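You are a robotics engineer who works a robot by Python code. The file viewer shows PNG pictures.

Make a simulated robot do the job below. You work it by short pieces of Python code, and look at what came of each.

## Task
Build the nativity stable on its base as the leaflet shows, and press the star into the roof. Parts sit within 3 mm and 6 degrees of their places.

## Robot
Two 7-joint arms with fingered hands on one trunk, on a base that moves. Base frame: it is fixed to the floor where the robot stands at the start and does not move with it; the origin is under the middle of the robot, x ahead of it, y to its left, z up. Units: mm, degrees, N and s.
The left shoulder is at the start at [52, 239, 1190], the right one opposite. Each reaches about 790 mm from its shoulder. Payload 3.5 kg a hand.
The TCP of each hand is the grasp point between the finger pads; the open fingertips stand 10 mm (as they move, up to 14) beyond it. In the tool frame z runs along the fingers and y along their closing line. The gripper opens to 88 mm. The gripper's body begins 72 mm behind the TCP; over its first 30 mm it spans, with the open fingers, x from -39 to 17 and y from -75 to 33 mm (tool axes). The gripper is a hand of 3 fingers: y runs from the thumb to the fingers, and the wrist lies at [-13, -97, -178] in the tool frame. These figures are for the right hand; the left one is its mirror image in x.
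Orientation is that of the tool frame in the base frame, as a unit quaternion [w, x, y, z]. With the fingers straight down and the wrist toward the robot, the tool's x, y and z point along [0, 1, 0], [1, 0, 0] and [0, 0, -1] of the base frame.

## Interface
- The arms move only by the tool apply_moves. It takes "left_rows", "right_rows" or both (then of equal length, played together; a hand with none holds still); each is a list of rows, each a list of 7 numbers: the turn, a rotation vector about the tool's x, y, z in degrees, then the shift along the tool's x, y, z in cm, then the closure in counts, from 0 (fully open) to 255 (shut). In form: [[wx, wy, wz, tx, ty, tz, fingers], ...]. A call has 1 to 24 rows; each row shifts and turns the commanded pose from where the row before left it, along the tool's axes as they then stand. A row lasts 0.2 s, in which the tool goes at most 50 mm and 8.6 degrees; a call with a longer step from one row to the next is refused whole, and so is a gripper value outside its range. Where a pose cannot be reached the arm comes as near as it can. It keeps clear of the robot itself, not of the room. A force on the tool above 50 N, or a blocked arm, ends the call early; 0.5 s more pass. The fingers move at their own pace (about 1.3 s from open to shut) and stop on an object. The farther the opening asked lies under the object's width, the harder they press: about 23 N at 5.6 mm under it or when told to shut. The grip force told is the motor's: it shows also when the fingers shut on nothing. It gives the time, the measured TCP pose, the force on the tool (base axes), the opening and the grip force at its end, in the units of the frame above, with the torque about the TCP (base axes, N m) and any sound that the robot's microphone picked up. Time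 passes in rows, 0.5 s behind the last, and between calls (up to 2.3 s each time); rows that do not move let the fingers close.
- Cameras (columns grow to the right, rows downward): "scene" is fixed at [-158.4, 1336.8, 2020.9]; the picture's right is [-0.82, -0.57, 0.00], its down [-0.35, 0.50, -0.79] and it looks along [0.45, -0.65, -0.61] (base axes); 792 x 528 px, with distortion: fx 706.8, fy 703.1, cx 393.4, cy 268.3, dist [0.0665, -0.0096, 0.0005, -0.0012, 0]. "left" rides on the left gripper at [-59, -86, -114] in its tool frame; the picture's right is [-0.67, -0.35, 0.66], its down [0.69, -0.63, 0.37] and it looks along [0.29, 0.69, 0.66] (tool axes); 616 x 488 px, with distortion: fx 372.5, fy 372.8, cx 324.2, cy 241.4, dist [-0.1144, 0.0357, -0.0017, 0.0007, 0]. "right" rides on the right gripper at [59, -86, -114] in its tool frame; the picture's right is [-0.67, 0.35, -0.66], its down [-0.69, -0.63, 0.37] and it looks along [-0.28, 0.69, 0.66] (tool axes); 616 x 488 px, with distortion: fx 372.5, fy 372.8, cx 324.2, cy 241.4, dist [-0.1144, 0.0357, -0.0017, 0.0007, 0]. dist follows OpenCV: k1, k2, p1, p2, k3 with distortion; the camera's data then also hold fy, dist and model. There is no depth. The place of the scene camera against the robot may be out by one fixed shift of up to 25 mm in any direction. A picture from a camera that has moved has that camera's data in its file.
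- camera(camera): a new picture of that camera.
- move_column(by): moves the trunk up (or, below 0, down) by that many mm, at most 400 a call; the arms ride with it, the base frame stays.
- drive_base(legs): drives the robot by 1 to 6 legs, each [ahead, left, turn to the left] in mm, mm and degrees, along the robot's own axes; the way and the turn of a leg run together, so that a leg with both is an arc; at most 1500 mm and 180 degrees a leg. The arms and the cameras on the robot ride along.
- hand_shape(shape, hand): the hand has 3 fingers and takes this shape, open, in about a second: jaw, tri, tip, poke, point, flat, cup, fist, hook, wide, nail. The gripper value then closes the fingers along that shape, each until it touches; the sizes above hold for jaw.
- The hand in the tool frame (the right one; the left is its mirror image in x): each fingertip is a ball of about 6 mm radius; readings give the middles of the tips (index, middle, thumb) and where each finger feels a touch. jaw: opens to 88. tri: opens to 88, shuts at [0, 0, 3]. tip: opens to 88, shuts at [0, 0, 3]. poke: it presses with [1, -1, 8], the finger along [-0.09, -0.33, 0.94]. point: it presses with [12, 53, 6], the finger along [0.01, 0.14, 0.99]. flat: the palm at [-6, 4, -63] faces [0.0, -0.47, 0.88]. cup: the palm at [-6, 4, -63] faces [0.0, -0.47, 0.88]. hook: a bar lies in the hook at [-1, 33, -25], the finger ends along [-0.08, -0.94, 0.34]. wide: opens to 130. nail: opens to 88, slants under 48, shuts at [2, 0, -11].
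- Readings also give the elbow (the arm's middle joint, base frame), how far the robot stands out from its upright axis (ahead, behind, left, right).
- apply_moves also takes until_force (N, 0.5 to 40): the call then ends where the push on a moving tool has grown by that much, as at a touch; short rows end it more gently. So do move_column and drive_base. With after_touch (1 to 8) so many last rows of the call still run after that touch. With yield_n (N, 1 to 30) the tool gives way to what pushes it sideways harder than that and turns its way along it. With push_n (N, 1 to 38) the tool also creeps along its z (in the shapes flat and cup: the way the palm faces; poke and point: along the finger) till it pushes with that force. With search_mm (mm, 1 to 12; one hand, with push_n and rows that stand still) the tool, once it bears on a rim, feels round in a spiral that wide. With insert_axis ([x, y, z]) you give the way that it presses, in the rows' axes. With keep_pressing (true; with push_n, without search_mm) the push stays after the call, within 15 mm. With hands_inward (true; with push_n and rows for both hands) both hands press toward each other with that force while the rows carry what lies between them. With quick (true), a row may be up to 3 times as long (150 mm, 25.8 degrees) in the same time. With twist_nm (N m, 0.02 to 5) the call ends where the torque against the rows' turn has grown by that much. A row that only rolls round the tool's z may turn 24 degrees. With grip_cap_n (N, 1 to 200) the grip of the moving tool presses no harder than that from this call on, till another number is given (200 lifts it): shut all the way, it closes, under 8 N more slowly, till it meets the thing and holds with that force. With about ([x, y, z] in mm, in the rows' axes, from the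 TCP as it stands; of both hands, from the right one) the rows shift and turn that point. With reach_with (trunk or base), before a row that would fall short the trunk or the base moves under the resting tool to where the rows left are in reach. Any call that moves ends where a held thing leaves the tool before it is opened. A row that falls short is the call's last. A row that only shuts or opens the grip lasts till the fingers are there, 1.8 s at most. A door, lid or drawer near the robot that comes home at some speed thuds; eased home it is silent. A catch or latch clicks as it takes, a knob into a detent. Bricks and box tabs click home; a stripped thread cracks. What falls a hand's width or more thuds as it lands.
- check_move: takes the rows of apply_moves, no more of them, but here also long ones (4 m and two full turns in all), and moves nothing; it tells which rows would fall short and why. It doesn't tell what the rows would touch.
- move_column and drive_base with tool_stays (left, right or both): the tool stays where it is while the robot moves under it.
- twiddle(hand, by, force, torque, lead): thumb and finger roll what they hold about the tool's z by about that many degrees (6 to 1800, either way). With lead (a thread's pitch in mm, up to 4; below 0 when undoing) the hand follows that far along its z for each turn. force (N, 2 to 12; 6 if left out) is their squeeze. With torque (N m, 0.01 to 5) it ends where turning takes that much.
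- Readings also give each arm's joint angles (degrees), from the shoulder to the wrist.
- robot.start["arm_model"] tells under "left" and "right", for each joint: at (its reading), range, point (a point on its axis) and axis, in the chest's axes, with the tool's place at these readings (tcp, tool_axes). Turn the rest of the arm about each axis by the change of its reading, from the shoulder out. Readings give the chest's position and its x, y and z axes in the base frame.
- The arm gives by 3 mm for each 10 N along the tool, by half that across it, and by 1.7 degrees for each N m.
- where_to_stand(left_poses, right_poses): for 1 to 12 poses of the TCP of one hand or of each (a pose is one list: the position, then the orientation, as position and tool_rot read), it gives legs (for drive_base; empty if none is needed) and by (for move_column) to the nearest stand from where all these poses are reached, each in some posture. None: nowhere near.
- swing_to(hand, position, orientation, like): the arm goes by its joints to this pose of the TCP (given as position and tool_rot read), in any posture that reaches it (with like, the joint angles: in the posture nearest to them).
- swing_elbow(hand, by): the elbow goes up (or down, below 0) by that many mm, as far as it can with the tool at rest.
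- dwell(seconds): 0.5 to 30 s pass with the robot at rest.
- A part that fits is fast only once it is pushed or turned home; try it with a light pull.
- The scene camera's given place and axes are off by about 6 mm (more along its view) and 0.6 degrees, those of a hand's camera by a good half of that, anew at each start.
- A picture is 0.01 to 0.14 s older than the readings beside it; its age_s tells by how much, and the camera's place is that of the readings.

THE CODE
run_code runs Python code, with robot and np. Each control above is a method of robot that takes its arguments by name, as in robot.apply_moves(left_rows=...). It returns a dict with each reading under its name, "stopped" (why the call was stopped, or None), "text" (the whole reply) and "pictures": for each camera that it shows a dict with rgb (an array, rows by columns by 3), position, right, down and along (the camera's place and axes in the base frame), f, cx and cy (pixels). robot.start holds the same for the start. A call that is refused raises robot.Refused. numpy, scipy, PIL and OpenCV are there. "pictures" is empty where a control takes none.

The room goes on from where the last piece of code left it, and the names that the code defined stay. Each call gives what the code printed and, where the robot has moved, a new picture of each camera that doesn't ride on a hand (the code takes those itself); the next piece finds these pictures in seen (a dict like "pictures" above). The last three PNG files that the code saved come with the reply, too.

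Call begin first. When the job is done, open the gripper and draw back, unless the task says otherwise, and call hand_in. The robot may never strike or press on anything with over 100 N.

Request:
begin()

```text
The code runs in /workdir/runs/start0.
clock: 0.0
left_position: [403.8, 313.4, 1139.6]
left_tool_rot: [0.0, 0.707, 0.707, -0.002]
left_ft_force: [0.2, 0.2, -0.1]
left_ft_torque: [0.04, -0.02, 0.0]
left_opening: 87.7
left_grip_force: 0.1
left_shape: jaw
left_fingertips: [[-4.7, 49.3, 2.2], [8.6, 50.0, 2.7], [0.1, -49.7, 0.9]]
left_joint angles: [40.7, 100.2, -10.0, 131.3, 112.6, -91.3, 79.8]
left_elbow: [108.7, 527.3, 1260.8]
right_position: [525.6, -151.0, 1086.1]
right_tool_rot: [0.0, 0.707, 0.707, -0.001]
right_ft_force: [-1.2, -0.5, -0.1]
right_ft_torque: [-0.02, -0.02, 0.04]
right_opening: 87.3
right_grip_force: 0.1
right_shape: jaw
right_fingertips: [[5.0, 48.9, 1.8], [-9.4, 49.2, 3.5], [0.6, -50.6, 1.2]]
right_joint angles: [59.4, -14.7, 19.1, 110.2, 44.7, -159.3, 58.4]
right_elbow: [279.8, -124.4, 1025.6]
trunk travel left (down, up): [-265.0, 190.0]
robot x, y, heading: [0.2, 0.0, -0.0]
stands out: [590.0, 230.0, 600.0, 316.0]
chest position: [2.2, 2.0, 1188.6]
chest axes: [[0.9951, -0.0001, -0.099], [0.0, 1.0, -0.0014], [0.099, 0.0014, 0.9951]]
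at 0 s; pictures: scene
```

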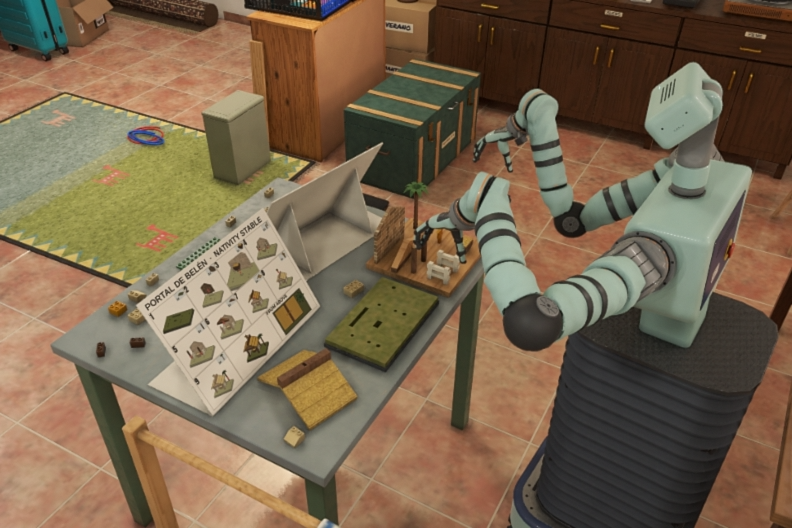

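```python
from PIL import Image
import cv2, json
print(robot.start.keys())
print(robot.start['arm_model'])
def save(p,name,scale=1,crop=None):
    im=Image.fromarray(p['rgb'] if isinstance(p,dict) else p)
    if crop: im=im.crop(crop)
    if scale!=1: im=im.resize((int(im.width*scale),int(im.height*scale)),Image.LANCZOS)
    im.save(name)
S0=robot.start['pictures']['scene']
print({k:v for k,v in S0.items() if k!='rgb'})
save(S0,'a.png',4,(130,160,490,460))
r=robot.camera(camera='left'); L=r['pictures']['left']; save(L,'b.png',2)
print({k:v for k,v in L.items() if k!='rgb'})
r=robot.camera(camera='right'); R=r['pictures']['right']; save(R,'c.png',2)
print(r)
```

```text
dict_keys(['stopped', 'text', 'clock', 'left_position', 'left_tool_rot', 'left_ft_force', 'left_ft_torque', 'left_opening', 'left_grip_force', 'left_shape', 'left_fingertips', 'left_joint angles', 'left_elbow', 'right_position', 'right_tool_rot', 'right_ft_force', 'right_ft_torque', 'right_opening', 'right_grip_force', 'right_shape', 'right_fingertips', 'right_joint angles', 'right_elbow', 'trunk travel left (down, up)', 'robot x, y, heading', 'stands out', 'chest position', 'chest axes', 'pictures', 'arm_model'])
{'left': {'at': [40.7, 100.16, -9.99, 131.34, 112.59, -91.33, 79.8], 'range': [[-66.0, 170.0], [-23.0, 147.0], [-147.0, 147.0], [2.0, 144.0], [-164.0, 164.0], [-164.0, 164.0], [-172.0, 172.0]], 'point': [[37.0, 171.3, 1.2], [50.0, 237.3, 6.0], [57.1, 325.4, 24.6], [98.6, 526.0, 82.0], [170.8, 473.1, 116.6], [285.8, 322.8, 160.8], [323.1, 322.9, 120.4]], 'axis': [[0.0008, -0.9549, -0.2969], [0.7566, -0.1935, 0.6246], [-0.0792, -0.9753, -0.2062], [0.5079, 0.1385, -0.8502], [-0.5917, 0.7734, -0.2275], [-0.9654, -0.1538, -0.2106], [-0.6781, -0.0016, 0.7349]], 'slides': [False, False, False, False, False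, False, False], 'tcp': [399.9, 310.4, -6.6], 'tool_axes': [[-0.0008, 1.0, 0.0015], [0.9951, 0.0007, 0.0993], [0.0993, 0.0015, -0.9951]]}, 'right': {'at': [59.43, -14.71, 19.09, 110.21, 44.68, -159.28, 58.43], 'range': [[-66.0, 170.0], [-23.0, 147.0], [-147.0, 147.0], [2.0, 144.0], [-164.0, 164.0], [-164.0, 164.0], [-172.0, 172.0]], 'point': [[37.0, -174.7, 0.7], [54.2, -239.2, 10.0], [120.3, -205.0, -41.1], [292.8, -126.8, -138.1], [349.6, -133.5, -61.1], [414.9, -168.3, 118.7], [452.3, -168.2, 78.3]], 'axis': [[-0.0006, -0.9558, 0.2942], [-0.5066, -0.2534, -0.8241], [0.7323, 0.3782, -0.5664], [0.2645, -0.9243, -0.2752], [0.3359, -0.1792, 0.9247], [0.8813, -0.4535, 0.1329], [0.6789, 0.0012, -0.7343]], 'slides': [False, False, False, False, False, False, False], 'tcp': [529.2, -155.4, -48.5], 'tool_axes': [[0.0, 1.0, 0.0016], [0.995, -0.0002, 0.1003], [0.1003, 0.0016, -0.995]]}}
{'position': array([-158.4, 1336.8, 2020.9]), 'right': array([-0.8185, -0.5745,  0.    ]), 'down': array([-0.3533,  0.5033, -0.7886]), 'along': array([ 0.453 , -0.6455, -0.6149]), 'f': 706.8, 'cx': 393.4, 'cy': 268.3, 'fy': 703.1, 'dist': array([ 0.0665, -0.0096,  0.0005, -0.0012,  0.    ]), 'model': 'radial', 'age_s': 0.02}
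{'position': array([ 316.2,  254.3, 1254.1]), 'right': array([-0.3486, -0.6716, -0.6539]), 'down': array([-0.6307,  0.6841, -0.3664]), 'along': array([ 0.6934,  0.2846, -0.662 ]), 'f': 372.5, 'cx': 324.2, 'cy': 241.4, 'fy': 372.8, 'dist': array([-0.1144,  0.0357, -0.0017,  0.0007,  0.    ]), 'model': 'radial', 'age_s': 0.028}
{'stopped': None, 'text': 'taken', 'taken': '', 'pictures': {'right': {'position': array([ 441.7,  -92.4, 1200.9]), 'right': array([ 0.3493, -0.6688,  0.6562]), 'down': array([-0.6306, -0.6858, -0.3634]), 'along': array([ 0.6931, -0.2869, -0.6614]), 'f': 372.5, 'cx': 324.2, 'cy': 241.4, 'fy': 372.8, 'dist': array([-0.1144,  0.0357, -0.0017,  0.0007,  0.    ]), 'model': 'radial', 'age_s': 0.042, 'rgb': array([[[103, 106,  97],
        [104, 107,  97],
        [105, 107,  98],
        ...,
        [145, 131, 112],
        [151, 138, 120],
        [175, 162, 145]],

       [[104, 108,  98],
        [103, 107,  97],
        [104, 108,  97],
        ...,
        [144, 129, 110],
        [148, 133, 115],
        [161, 147, 130]],

       [[104, 108,  98],
        [105, 109,  99],
        [104, 108,  97],
        ...,
        [145, 129, 111],
        [145, 130, 112],
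        [151, 136, 119]],

       ...,

       [[150, 120,  88],
        [154, 123,  90],
        [153, 121,  88],
        ...,
        [ 62,  56,  50],
        [ 62,  56,  50],
        [ 61,  55,  50]],

       [[154, 125,  92],
        [153, 124,  90],
        [155, 124,  91],
        ...,
        [ 61,  56,  50],
        [ 60,  55,  49],
        [ 61,  55,  50]],

       [[155, 125,  93],
        [157, 127,  94],
        [155, 125,  93],
        ...,
        [ 60,  54,  49],
        [ 62,  56,  51],
        [ 62,  55,  51]]], shape=(488, 616, 3), dtype=uint8)}}}
at 0 s; pictures: a.png, b.png, c.png
```

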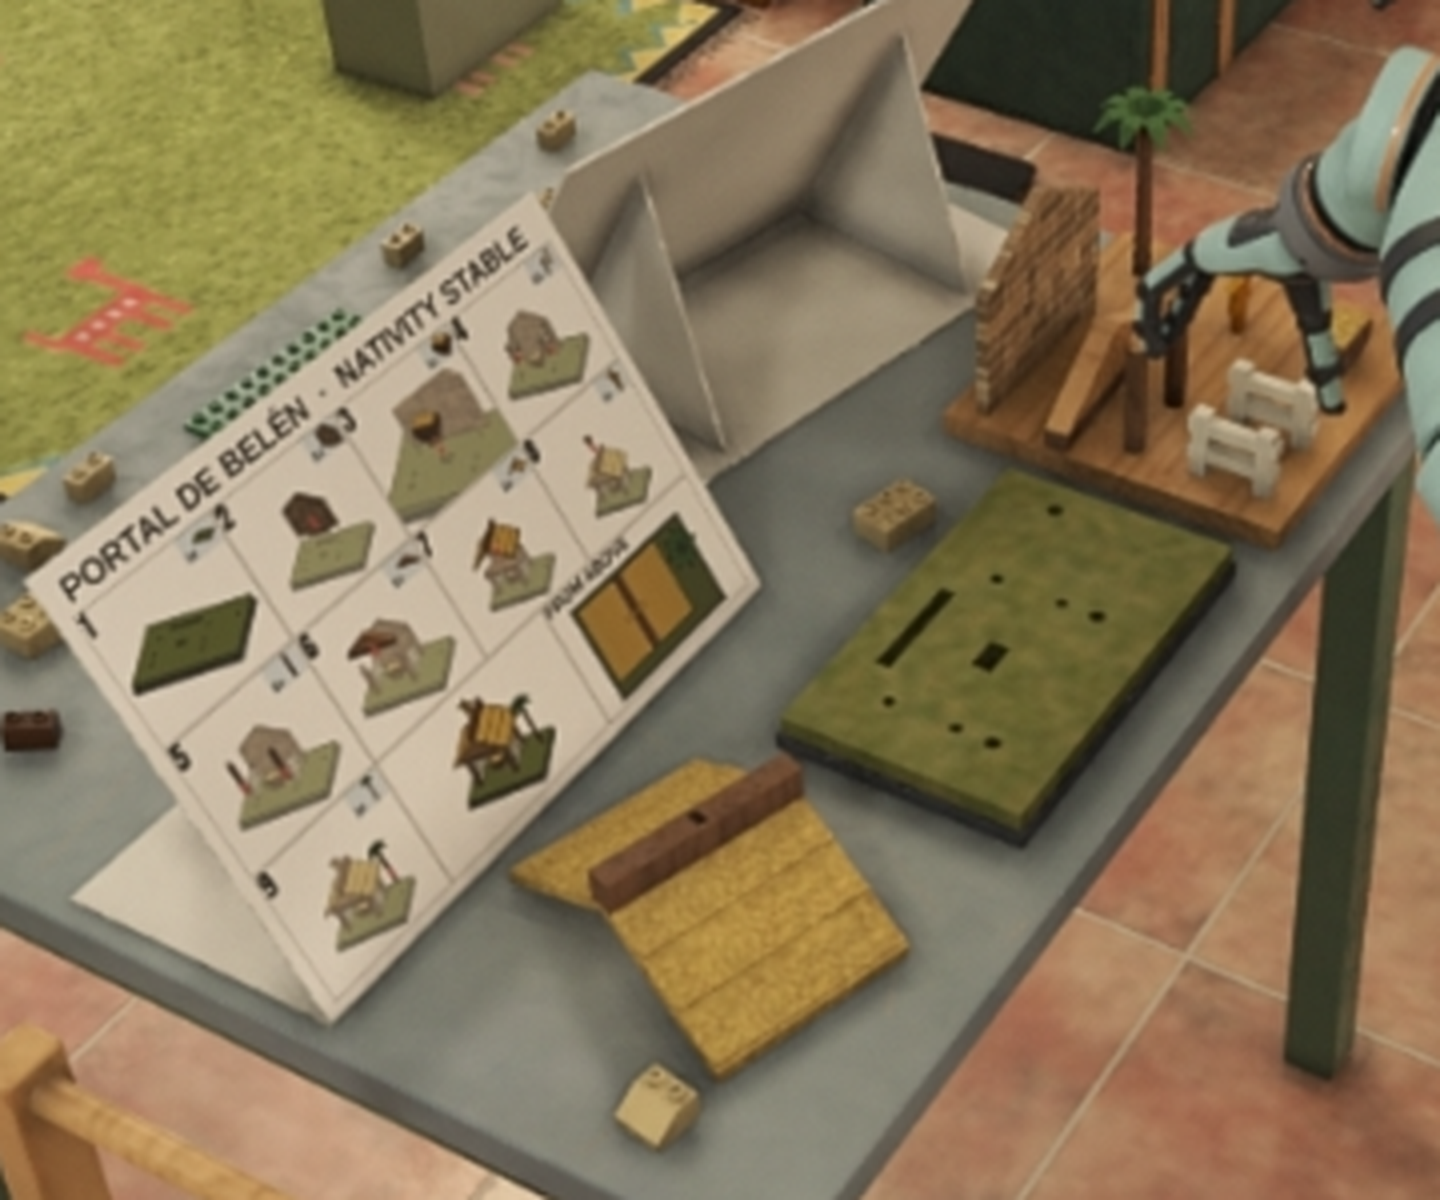

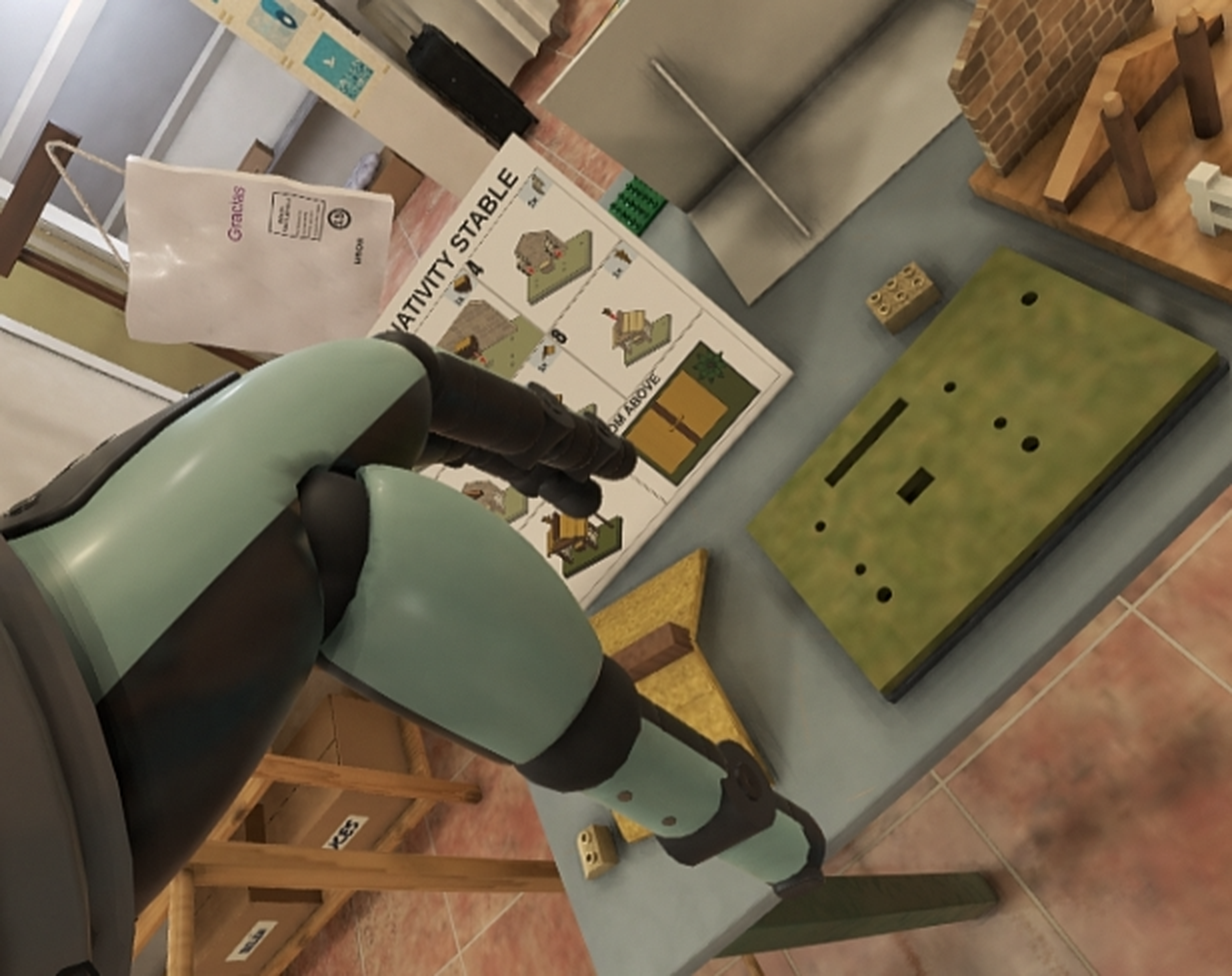

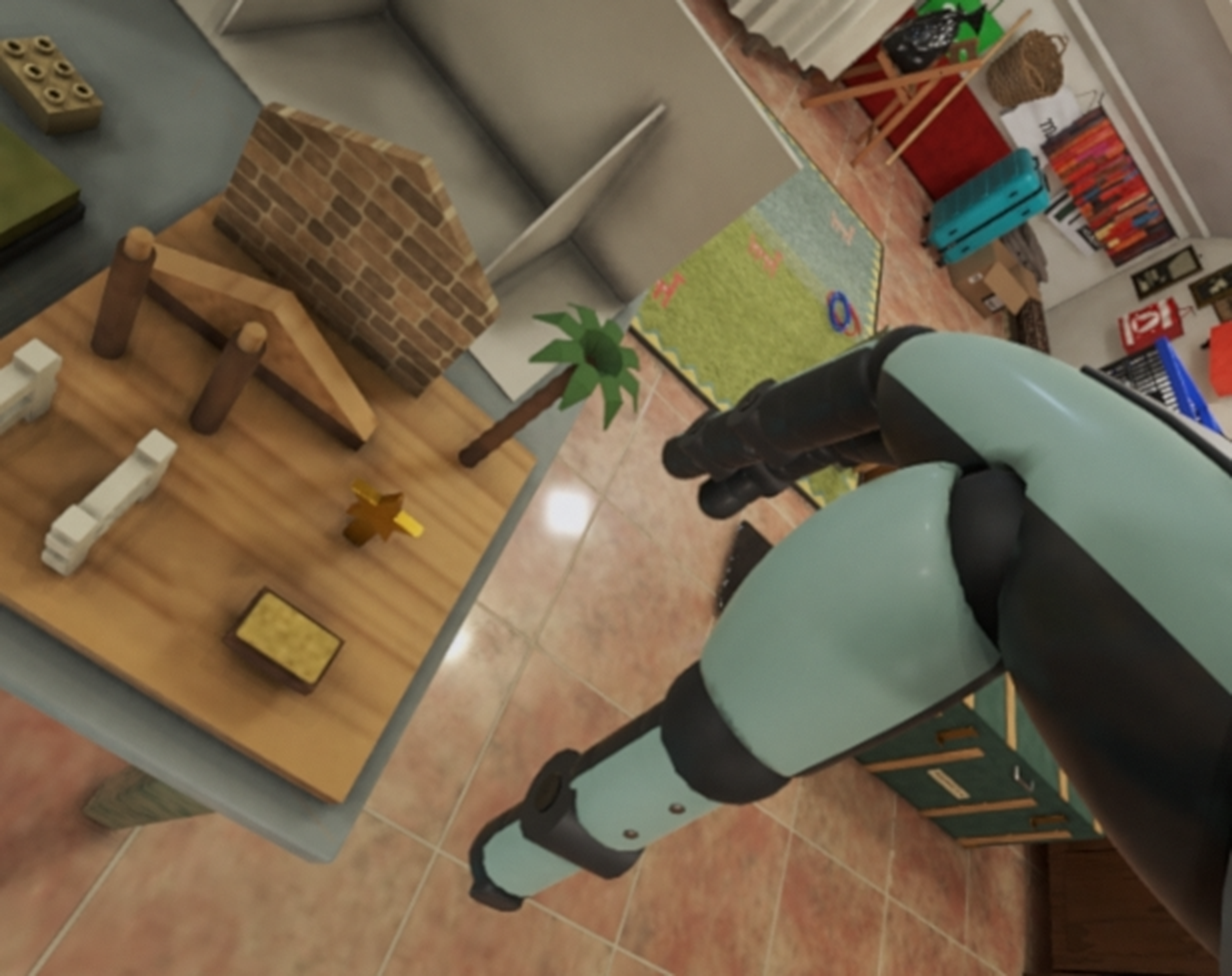

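```python
from scipy.spatial.transform import Rotation as Rot
np.set_printoptions(precision=2,suppress=True,linewidth=160)
def q2R(q): return Rot.from_quat([q[1],q[2],q[3],q[0]]).as_matrix()
def R2q(R):
    x,y,z,w=Rot.from_matrix(R).as_quat(); return [float(w),float(x),float(y),float(z)]
def Kof(p): return np.array([[p['f'],0,p['cx']],[0,p.get('fy',p['f']),p['cy']],[0,0,1.]])
def Rc(p):
    M=np.array([p['right'],p['down'],p['along']],float).T
    U,_,Vt=np.linalg.svd(M); return U@Vt
def ray(p,u,v):
    n=cv2.undistortPointsIter(np.array([[[u,v]]],float),Kof(p),np.array(p['dist'],float),None,None,(3,100,1e-9))[0,0]
    d=Rc(p)@np.array([n[0],n[1],1.]); return np.array(p['position'],float),d/np.linalg.norm(d)
def proj(p,P):
    P=np.atleast_2d(np.array(P,float)); X=(P-np.array(p['position']))@Rc(p)
    uv,_=cv2.projectPoints(X,np.zeros(3),np.zeros(3),Kof(p),np.array(p['dist'],float)); return uv[:,0]
def onz(p,u,v,z):
    o,d=ray(p,u,v); return o+d*(z-o[2])/d[2]
def tri(*obs):
    A=np.zeros((3,3));b=np.zeros(3);rs=[]
    for p,u,v in obs:
        o,d=ray(p,u,v);M=np.eye(3)-np.outer(d,d);A+=M;b+=M@o;rs.append((o,M))
    X=np.linalg.solve(A,b); return X,np.array([np.linalg.norm(M@(X-o)) for o,M in rs])
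sc=lambda u,v:(S0,130+u/4-0.375,160+v/4-0.375)
lc=lambda u,v:(L,u/2-.25,v/2-.25)
rc=lambda u,v:(R,u/2-.25,v/2-.25)
print('palm hole',tri(sc(1055,510),lc(1029,298)))
print('post hole',tri(sc(1097,616),lc(1030,444)))
print('post hole',tri(sc(992,743),lc(884,595)))
print('base c',tri(sc(780,722),lc(749,528)))
print('leaf c',tri(sc(762,583),lc(795,372)))
print('leaf top',tri(sc(535,194),lc(515,134)))
print('post top',tri(lc(1111,98),rc(138,240)))
print('post top',tri(lc(1187,15),rc(252,335)))
print('tray c',tri(sc(945,410),lc(970,182),rc(222,196)))
print('palm',tri(sc(1145,105),rc(600,345)))
for n,(u,v) in dict(tl=(27,580),bl=(330,1023),br=(762,583),tr=(535,194)).items(): print(n,onz(*sc(u,v),800),onz(*sc(u,v),1000))
```

```text
palm hole (array([677.63, 126.61, 791.84]), array([17.4, 17.4]))
post hole (array([585.12, 206.63, 803.46]), array([17.98, 17.98]))
post hole (array([570.85, 341.35, 805.7 ]), array([17.4, 17.4]))
base c (array([697.52, 396.14, 795.41]), array([15.59, 15.59]))
leaf c (array([808.26, 285.05, 773.24]), array([15.99, 15.99]))
leaf top (array([ 969.06,  299.76, 1037.04]), array([7.94, 7.94]))
post top (array([639.96,  39.68, 895.95]), array([0.83, 0.83]))
post top (array([645.55, -20.  , 894.55]), array([0.54, 0.54]))
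tray c (array([792.29,  84.15, 793.58]), array([26.95, 12.24, 16.54]))
palm (array([ 794.44, -145.26,  935.3 ]), array([15.58, 15.58]))
tl [1201.22  567.41  800.  ] [ 978.5   693.44 1000.  ]
bl [763.54 717.47 800.  ] [ 612.51  818.92 1000.  ]
br [807.18 296.2  800.  ] [ 649.    466.66 1000.  ]
tr [1253.43   36.78  800.  ] [1022.15  249.74 1000.  ]
at 0 s; pictures: none, as the robot has not moved
```

```python
st=dict(robot.start)
GR={'left':0,'right':0}
def upd(r):
    for k,v in r.items():
        if k not in('pictures',): st[k]=v
    return r
def pos(h): return np.array(st[h+'_position'],float)
def rot(h): return q2R(st[h+'_tool_rot'])
def show(h,r=None):
    s=f"t{st['clock']} {h} pos {pos(h)} q {np.array(st[h+'_tool_rot']).round(3).tolist()} F {st[h+'_ft_force']} T {st[h+'_ft_torque']} open {st[h+'_opening']} grip {st[h+'_grip_force']} stop {st['stopped']}"
    print(s)
    if r is not None:
        ex={k:v for k,v in r.items() if k not in robot.start and k!='pictures'}
        if ex: print('   ',ex)
R0=np.array([[0,1,0],[1,0,0],[0,0,-1.]]).T
def Rz(a): return Rot.from_euler('z',a,degrees=True).as_matrix()
def Ry(a): return Rot.from_euler('y',a,degrees=True).as_matrix()
def Rx(a): return Rot.from_euler('x',a,degrees=True).as_matrix()
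def mkrows(p0,Ra,p1,Rb,g,step=30,astep=7,n=None):
    p0=np.array(p0,float);p1=np.array(p1,float)
    rv=Rot.from_matrix(Ra.T@Rb).as_rotvec()
    if n is None: n=max(1,int(np.ceil(np.linalg.norm(p1-p0)/step)),int(np.ceil(np.degrees(np.linalg.norm(rv))/astep)))
    rows=[];Rk=Ra.copy();dR=Rot.from_rotvec(rv/n).as_matrix()
    for i in range(n):
        t=Rk.T@((p1-p0)/n)/10
        rows.append([*map(float,np.degrees(rv/n)),*map(float,t),float(g)]);Rk=Rk@dR
    return rows
def run(h,rows,**kw):
    r=None
    for i in range(0,len(rows),24):
        r=upd(robot.apply_moves(**{h+'_rows':rows[i:i+24]},**kw))
        if r['stopped']: break
    return r
def go(h,p=None,Rt=None,g=None,step=30,astep=7,quiet=False,**kw):
    if g is not None: GR[h]=g
    p=pos(h) if p is None else p; Rt=rot(h) if Rt is None else Rt
    r=run(h,mkrows(pos(h),rot(h),p,Rt,GR[h],step,astep),**kw)
    if not quiet: show(h,r)
    return r
def chk(h,p,Rt):
    r=robot.check_move(**{h+'_rows':mkrows(pos(h),rot(h),p,Rt,GR[h],n=20)}); print(r['text'])
PICS={}
def snap(h,name=None,scale=2,fn=None):
    p=robot.camera(camera=h)['pictures'][h]
    if h!='scene': p['tp']=pos(h);p['tR']=rot(h)
    if name: PICS[name]=p; save(p,fn or name+'.png',scale)
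    return p
chk('left',[560,380,1120],Rz(10)@R0)
r=go('left',[560,380,1120],Rz(10)@R0)
print(r['text'])
snap('left','l1');
```

```text
every row is in reach
left fingertips at the last pose, as now bent (base frame): [[606.0, 383.0, 1120.0], [604.0, 397.0, 1119.0], [508.0, 371.0, 1121.0]]
t2.3 left pos [ 559.   378.9 1123.1] q [-0.002, 0.644, 0.765, 0.001] F [-0.3, 0.7, 0.3] T [-0.01, 0.02, 0.03] open 87.7 grip 0.1 stop None
    {"left joints allow a turn about the tool's z of": [100.0, -110.0]}
clock: 2.3
left_position: [559.0, 378.9, 1123.1]
left_tool_rot: [-0.002, 0.644, 0.765, 0.001]
left_ft_force: [-0.3, 0.7, 0.3]
left_ft_torque: [-0.01, 0.02, 0.03]
left_opening: 87.7
left_grip_force: 0.1
left_shape: jaw
left_fingertips: [[-4.7, 49.3, 2.2], [8.6, 50.0, 2.7], [0.1, -49.7, 0.9]]
left_joint angles: [59.7, 73.6, -26.6, 95.8, 96.6, -103.8, 70.9]
left_elbow: [222.8, 492.0, 1186.7]
right_position: [525.7, -150.9, 1085.8]
right_tool_rot: [0.0, 0.707, 0.707, -0.001]
right_ft_force: [0.1, -0.2, 0.6]
right_ft_torque: [0.02, 0.01, 0.02]
right_opening: 87.4
right_grip_force: 0.2
right_shape: jaw
right_fingertips: [[5.0, 48.9, 1.8], [-9.4, 49.2, 3.5], [0.6, -50.6, 1.2]]
right_joint angles: [59.2, -14.8, 19.0, 110.4, 44.6, -159.3, 58.4]
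right_elbow: [277.0, -125.5, 1022.8]
left joints allow a turn about the tool's z of: [100.0, -110.0]
trunk travel left (down, up): [-265.0, 190.0]
robot x, y, heading: [0.2, 0.0, -0.0]
stands out: [621.0, 230.0, 564.0, 316.0]
chest position: [3.0, 2.0, 1189.0]
chest axes: [[0.9951, -0.0002, -0.0991], [0.0001, 1.0, -0.0014], [0.0991, 0.0014, 0.9951]]
at 2 s; pictures: scene, l1.png
```

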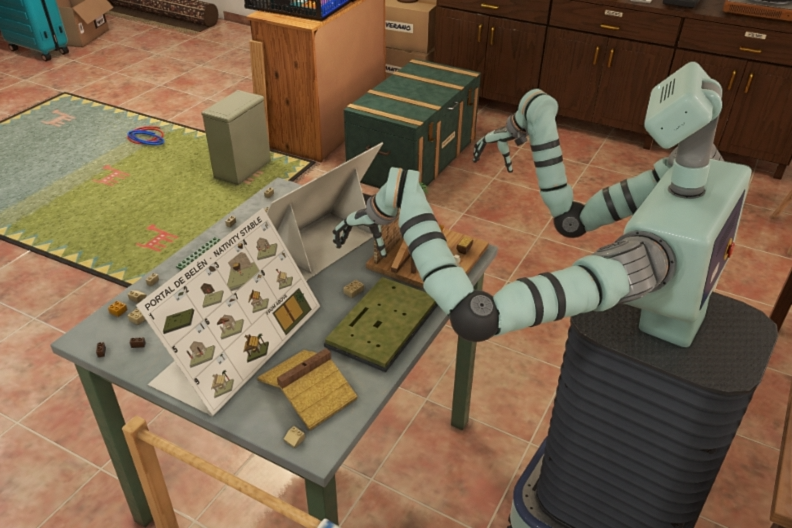

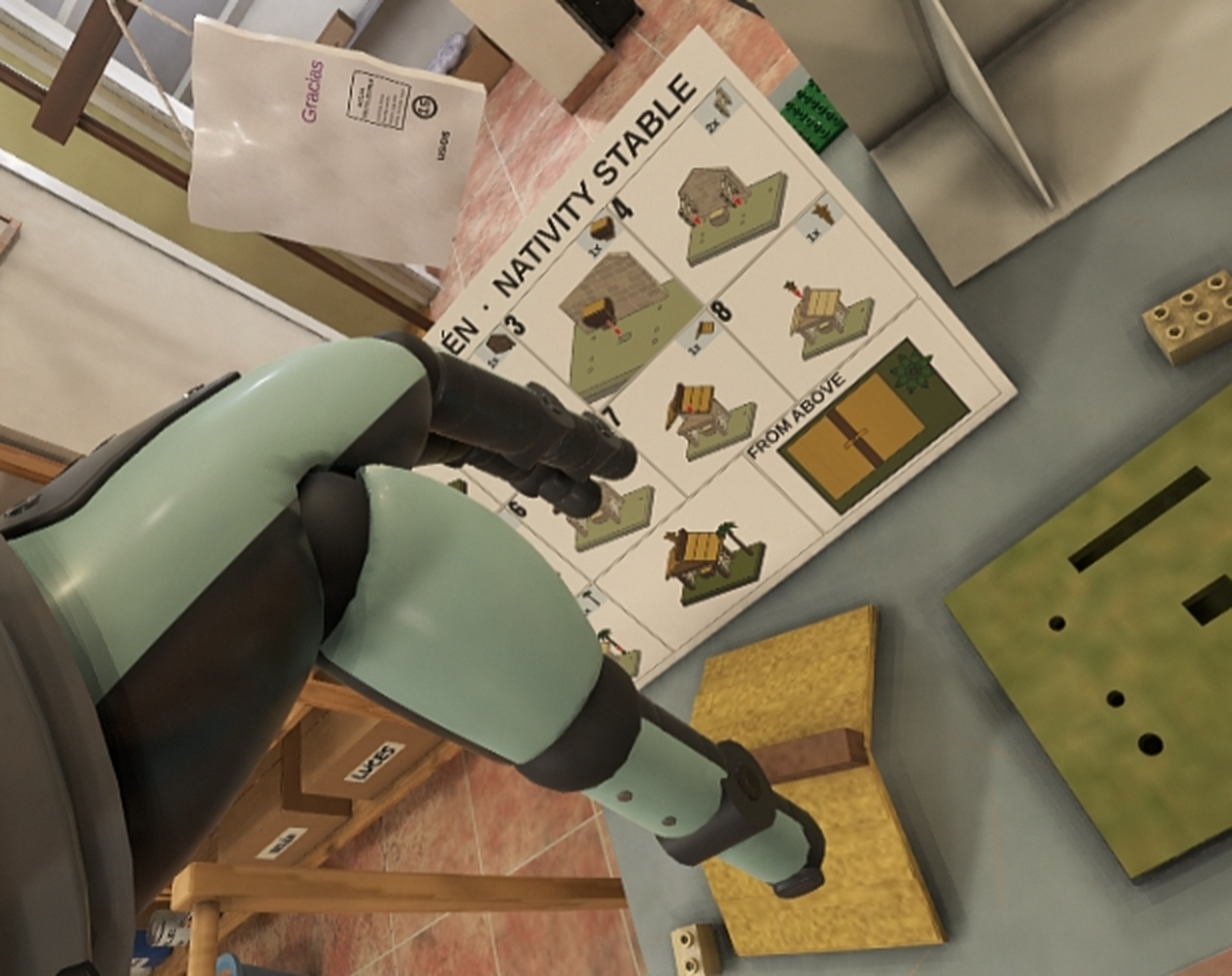

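```python
def o2(n,u,v,s=2): return (PICS[n],(u+.5)/s-.5,(v+.5)/s-.5)
PICS['L']=L;PICS['R']=R
print('leaf tr',tri(o2('L',515,134),o2('l1',699,25)))
print('leaf br',tri(o2('L',795,372),o2('l1',1018,390)))
print('hole',tri(o2('L',820,526),o2('l1',1057,623)))
print('hole',tri(o2('L',860,569),o2('l1',1116,699)))
print('hole',tri(o2('L',884,595),o2('l1',1150,745)))
print('base c',tri(o2('L',749,528),o2('l1',945,600)))
print('roof c',tri(o2('L',706,549),o2('l1',875,604)))
print('roof ridge',tri(o2('L',689,630),o2('l1',862,735)))
print('leaf pic',tri(o2('L',568,578),o2('l1',686,605)))
print('leaf pic',tri(o2('L',674,485),o2('l1',841,514)))
```

```text
leaf tr (array([ 922.62,  299.19, 1046.27]), array([1.05, 1.05]))
leaf br (array([779.85, 285.41, 780.11]), array([0.83, 0.83]))
hole (array([624.61, 343.79, 808.12]), array([0.87, 0.87]))
hole (array([576.26, 339.29, 808.68]), array([0.92, 0.92]))
hole (array([550.72, 337.41, 807.11]), array([0.76, 0.76]))
base c (array([670.98, 391.23, 804.01]), array([0.26, 0.26]))
roof c (array([702.13, 438.36, 783.99]), array([1.24, 1.24]))
roof ridge (array([611.16, 459.85, 841.03]), array([0.3, 0.3]))
leaf pic (array([769.33, 563.41, 810.24]), array([0.7, 0.7]))
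leaf pic (array([762.47, 425.76, 805.04]), array([1.37, 1.37]))
at 2 s; pictures: none, as the robot has not moved
```

```python
P0=np.array([779.85,285.41,780.11]);Pt=np.array([922.62,299.19,1046.27]);Pl=np.array([769.33,563.41,810.24])
up=(Pt-P0)/np.linalg.norm(Pt-P0); n=np.cross(up,Pl-P0);n/=np.linalg.norm(n); lf=np.cross(n,up); print(n,lf,np.linalg.norm(Pt-P0))
def rect(p,O,ex,ey,W,H,s,fn=None):
    u,v=np.meshgrid(np.arange(int(W*s))/s,np.arange(int(H*s))/s)
    P=np.array(O,float)+u[...,None]*np.array(ex,float)+v[...,None]*np.array(ey,float)
    X=(P-np.array(p['position']))@Rc(p)
    x=X[...,0]/X[...,2];y=X[...,1]/X[...,2];r2=x*x+y*y;k1,k2,p1,p2,k3=p['dist']
    f=1+k1*r2+k2*r2*r2+k3*r2**3
    xd=x*f+2*p1*x*y+p2*(r2+2*x*x);yd=y*f+p1*(r2+2*y*y)+2*p2*x*y
    U=xd*p['f']+p['cx'];V=yd*p['fy']+p['cy'];U[X[...,2]<=0]=-10
    im=cv2.remap(p['rgb'],U.astype('f4'),V.astype('f4'),cv2.INTER_CUBIC)
    if fn: Image.fromarray(im).save(fn)
    return im
chk('left',[670,520,1010],Rz(15)@R0)
go('left',[670,520,1010],Rz(15)@R0)
p=snap('left','l2')
rect(p,Pt+lf*430,-lf,-up,440,310,3.5,'a.png');
```

```text
[-0.88 -0.08  0.47] [-0.1  1.   0. ] 302.34798974029906
every row is in reach
left fingertips at the last pose, as now bent (base frame): [[716.0, 529.0, 1007.0], [713.0, 543.0, 1006.0], [619.0, 508.0, 1007.0]]
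t5.0 left pos [ 667.8  518.5 1010. ] q [0.0, 0.606, 0.795, 0.0] F [-0.2, -0.5, -0.5] T [-0.01, -0.02, -0.03] open 87.7 grip 0.0 stop None
    {"left joints allow a turn about the tool's z of": [10.0, -50.0]}
at 5 s; pictures: scene, l2.png, a.png
```

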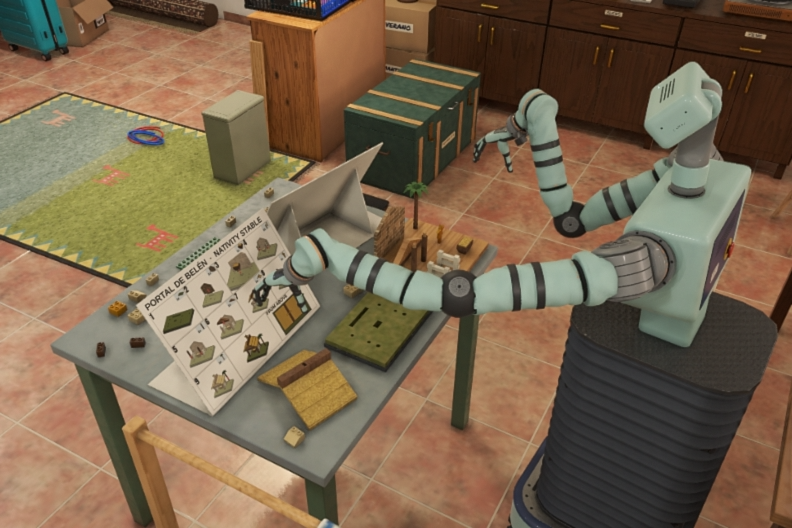

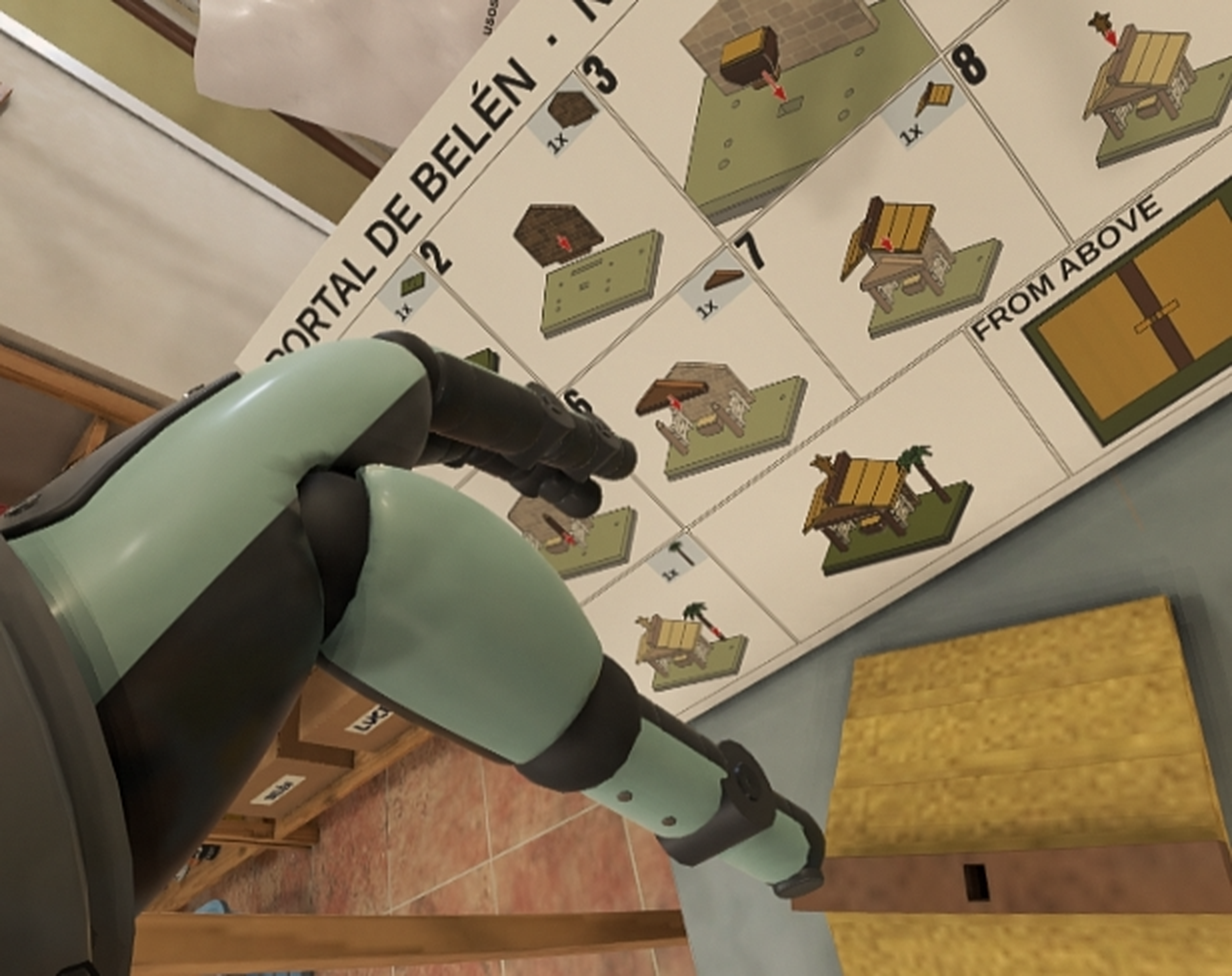

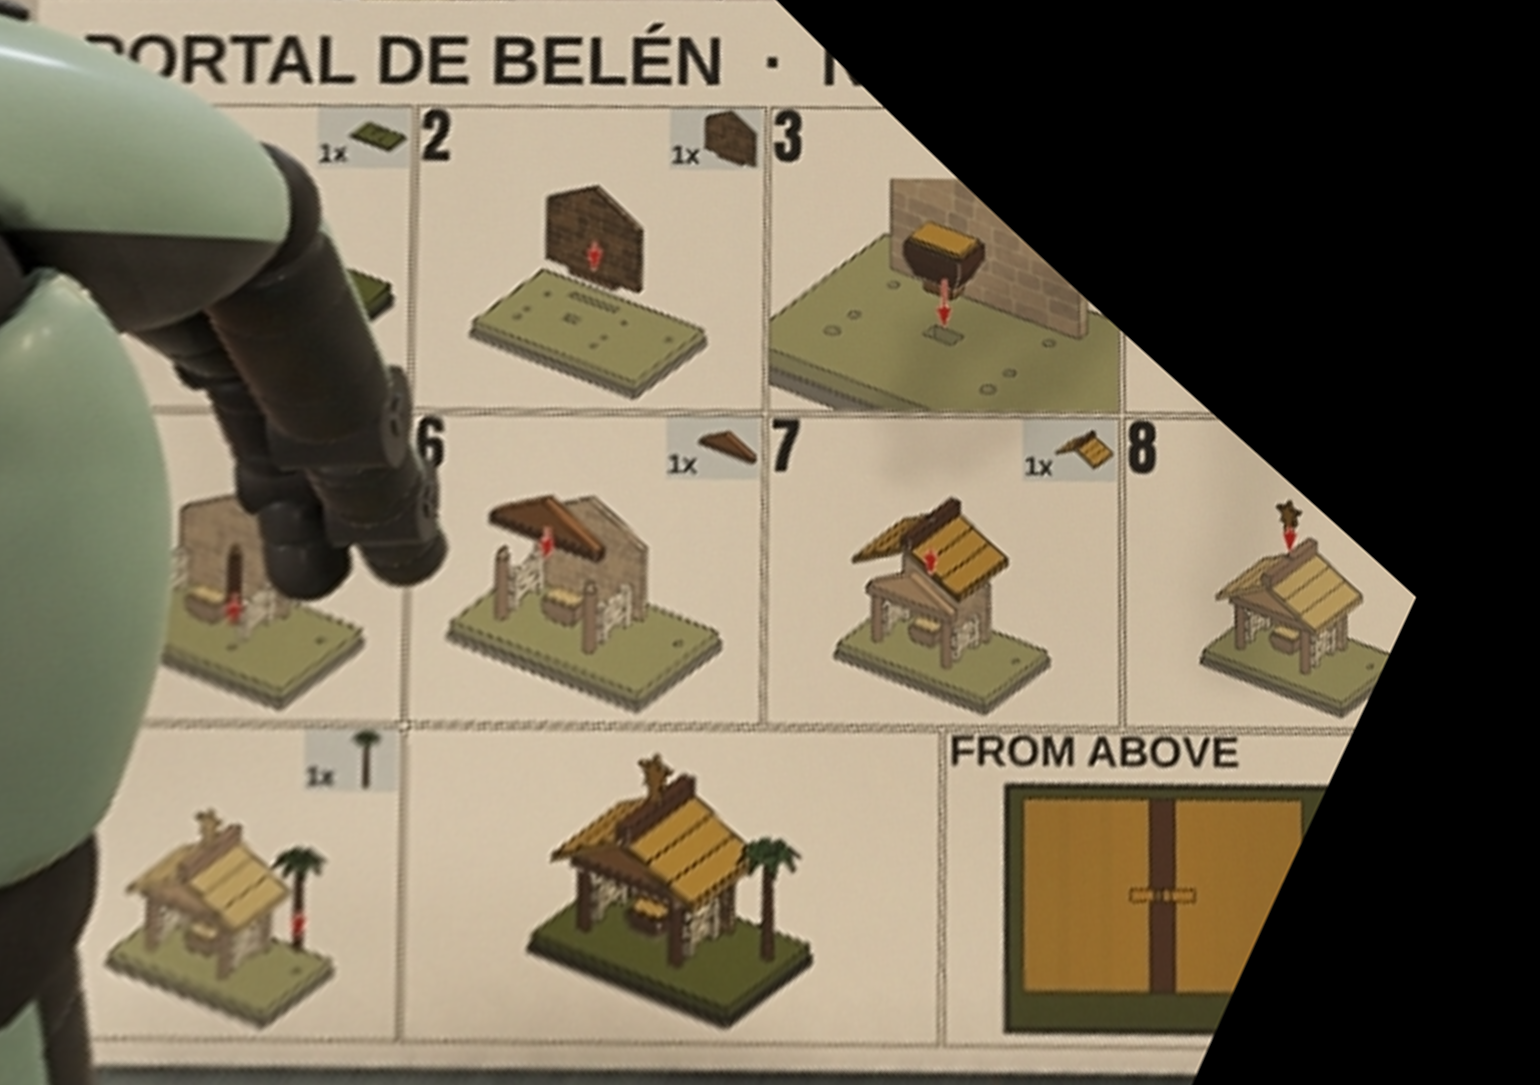

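```python
go('left',[700,420,1050],Rz(5)@R0)
p=snap('left','l3')
rect(p,Pt+lf*260,-lf,-up,270,310,5,'a.png');
```

```text
t6.4 left pos [ 699.7  421.7 1050.4] q [0.0, 0.676, 0.737, -0.001] F [0.0, -0.1, 0.1] T [-0.03, 0.0, 0.0] open 87.7 grip 0.1 stop None
    {"left joints allow a turn about the tool's z of": [20.0, -50.0]}
at 6 s; pictures: scene, l3.png, a.png
```

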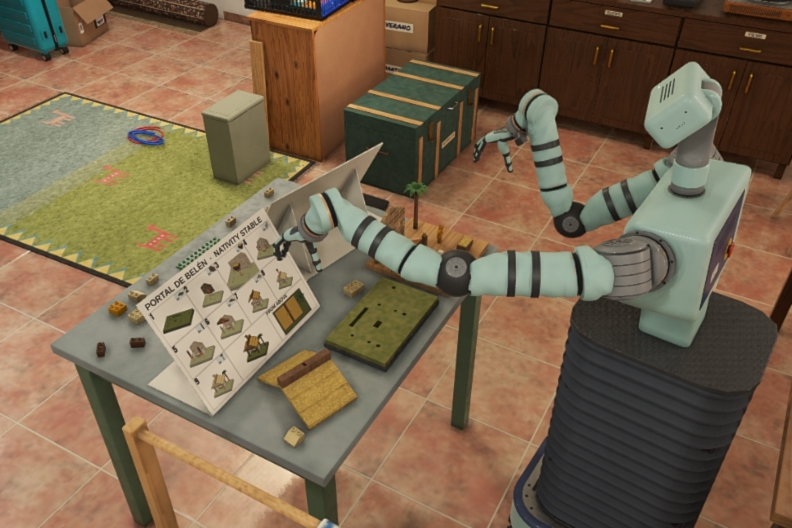

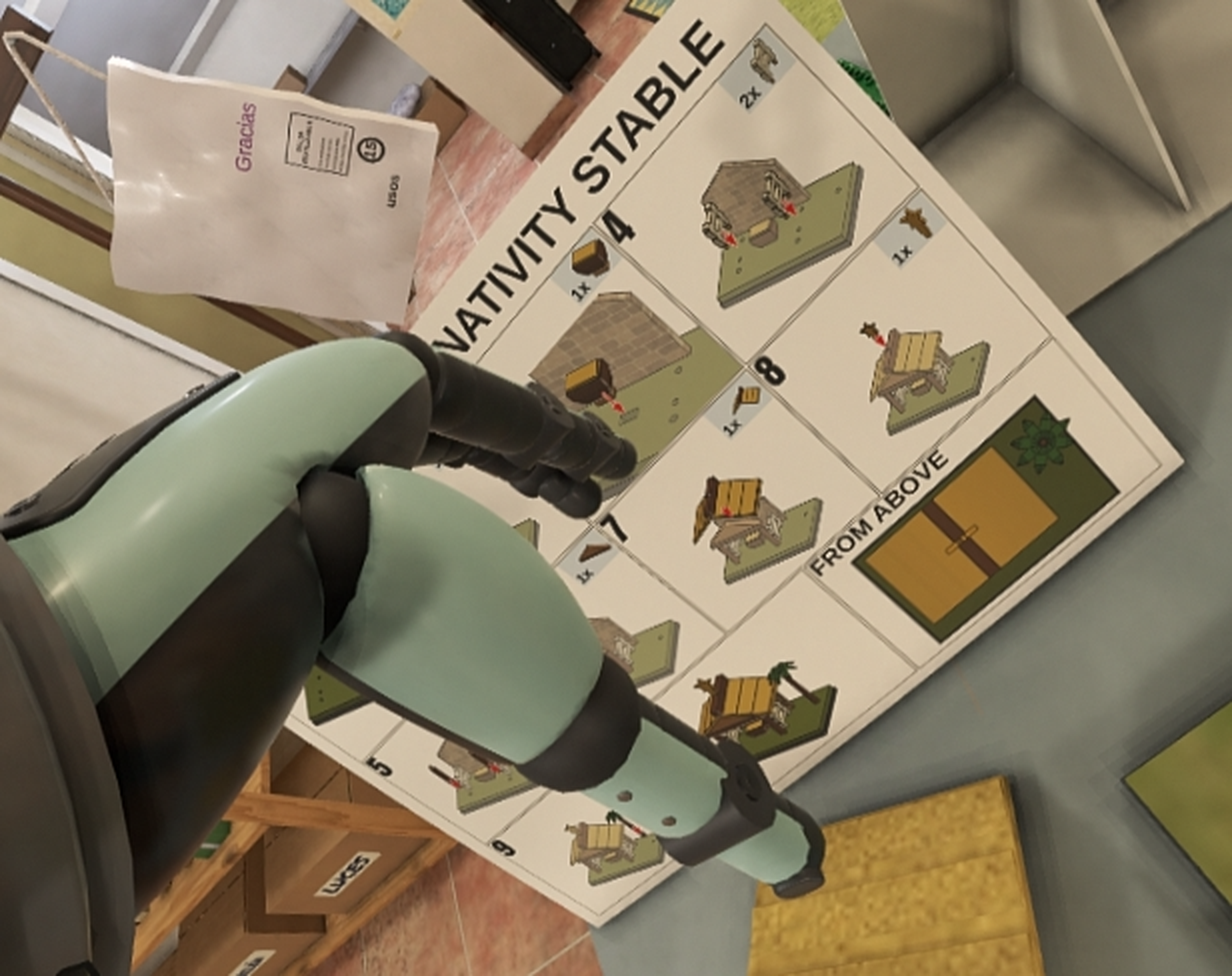

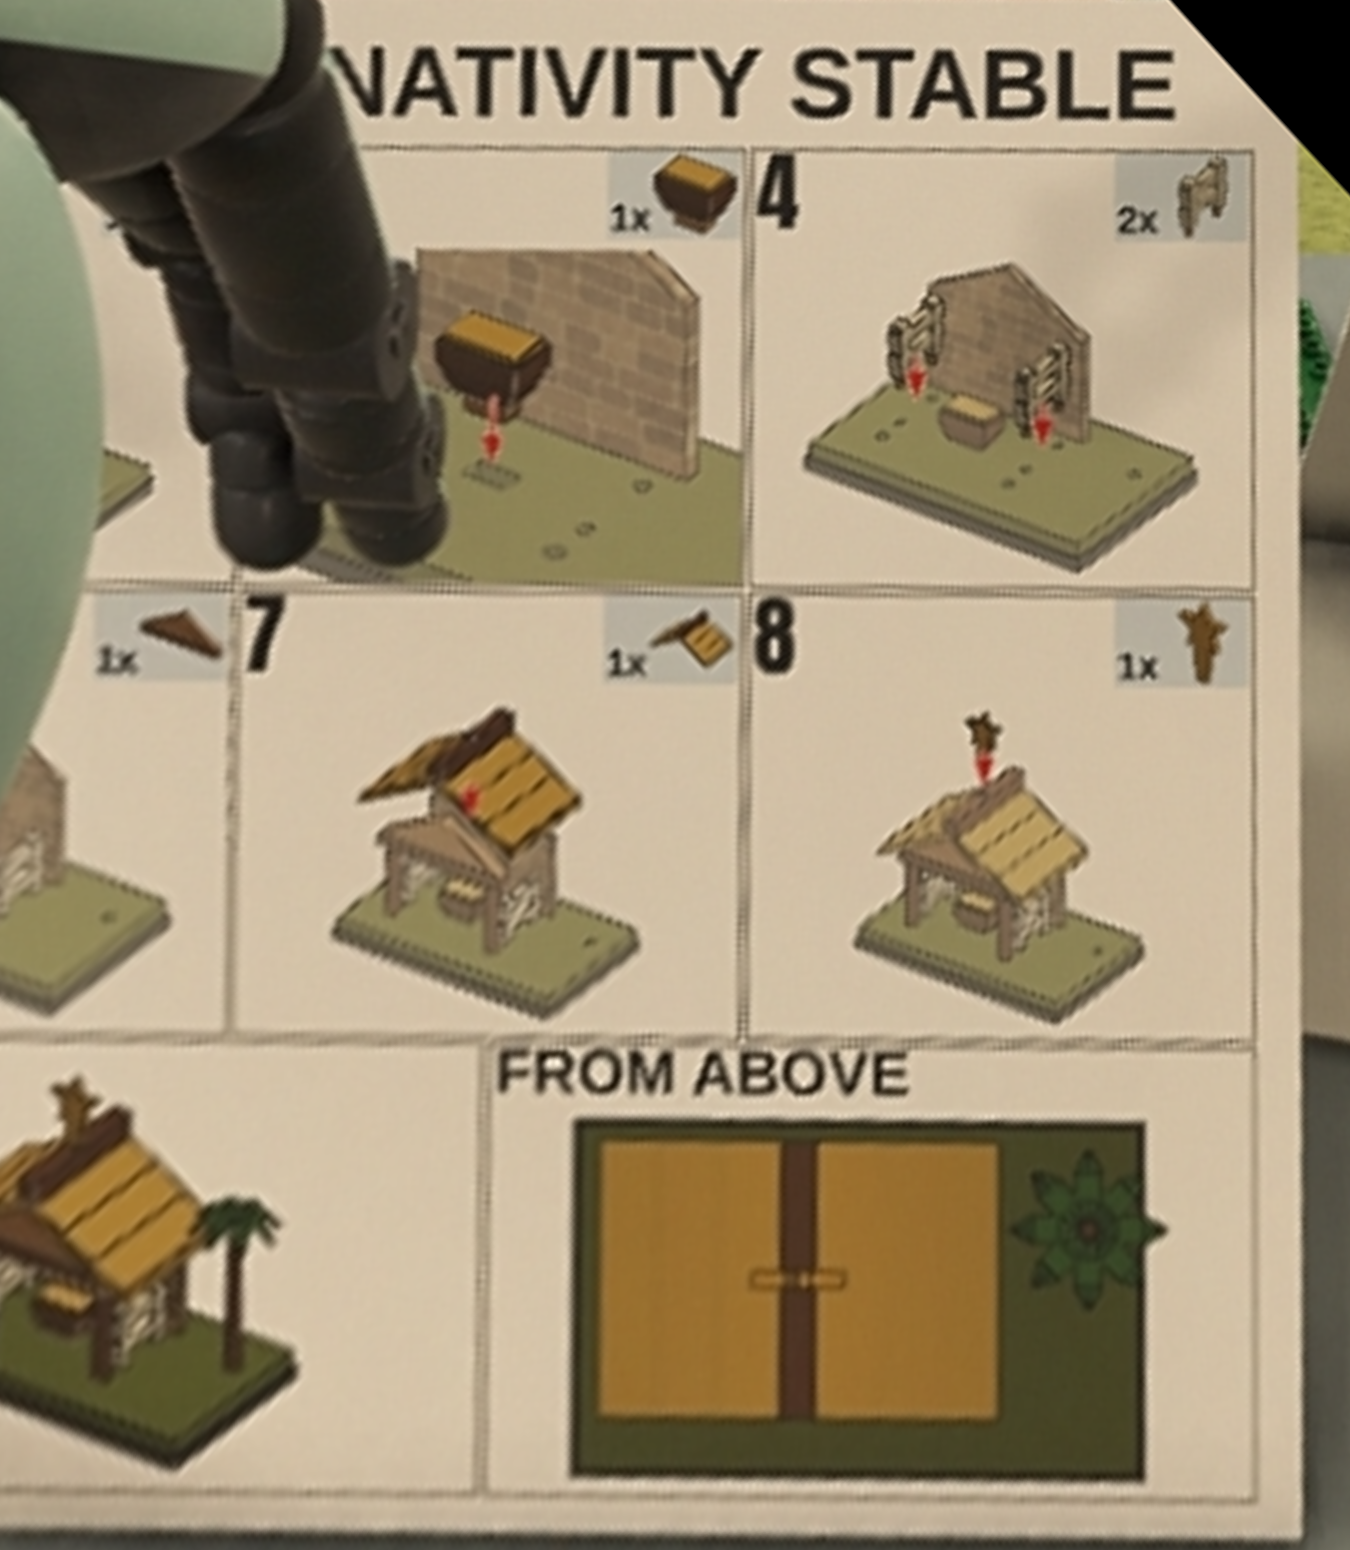

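```python
go('left',[520,300,1100],R0)
go('left',[520,150,1050],Rz(-15)@R0)
snap('left','l4');
go('right',[560,-170,1040],Rz(10)@R0)
snap('right','r1');
```

```text
t8.6 left pos [ 519.9  297.9 1099.4] q [0.004, 0.706, 0.708, 0.003] F [0.4, 0.0, -0.4] T [0.01, -0.01, 0.0] open 87.7 grip 0.0 stop None
    {"left joints allow a turn about the tool's z of": [100.0, -70.0]}
t10.9 left pos [ 519.7  153.2 1048.4] q [-0.004, 0.794, 0.607, -0.002] F [-0.1, -0.2, 0.0] T [-0.01, -0.03, -0.01] open 87.7 grip 0.1 stop None
    {"left joints allow a turn about the tool's z of": [120.0, -110.0]}
t12.0 right pos [ 560.4 -172.6 1041.6] q [0.004, 0.643, 0.766, 0.0] F [-0.8, 0.9, -0.9] T [-0.02, 0.01, 0.01] open 87.4 grip 0.1 stop None
    {"right joints allow a turn about the tool's z of": [80.0, -120.0]}
at 12 s; pictures: scene, l4.png, r1.png
```

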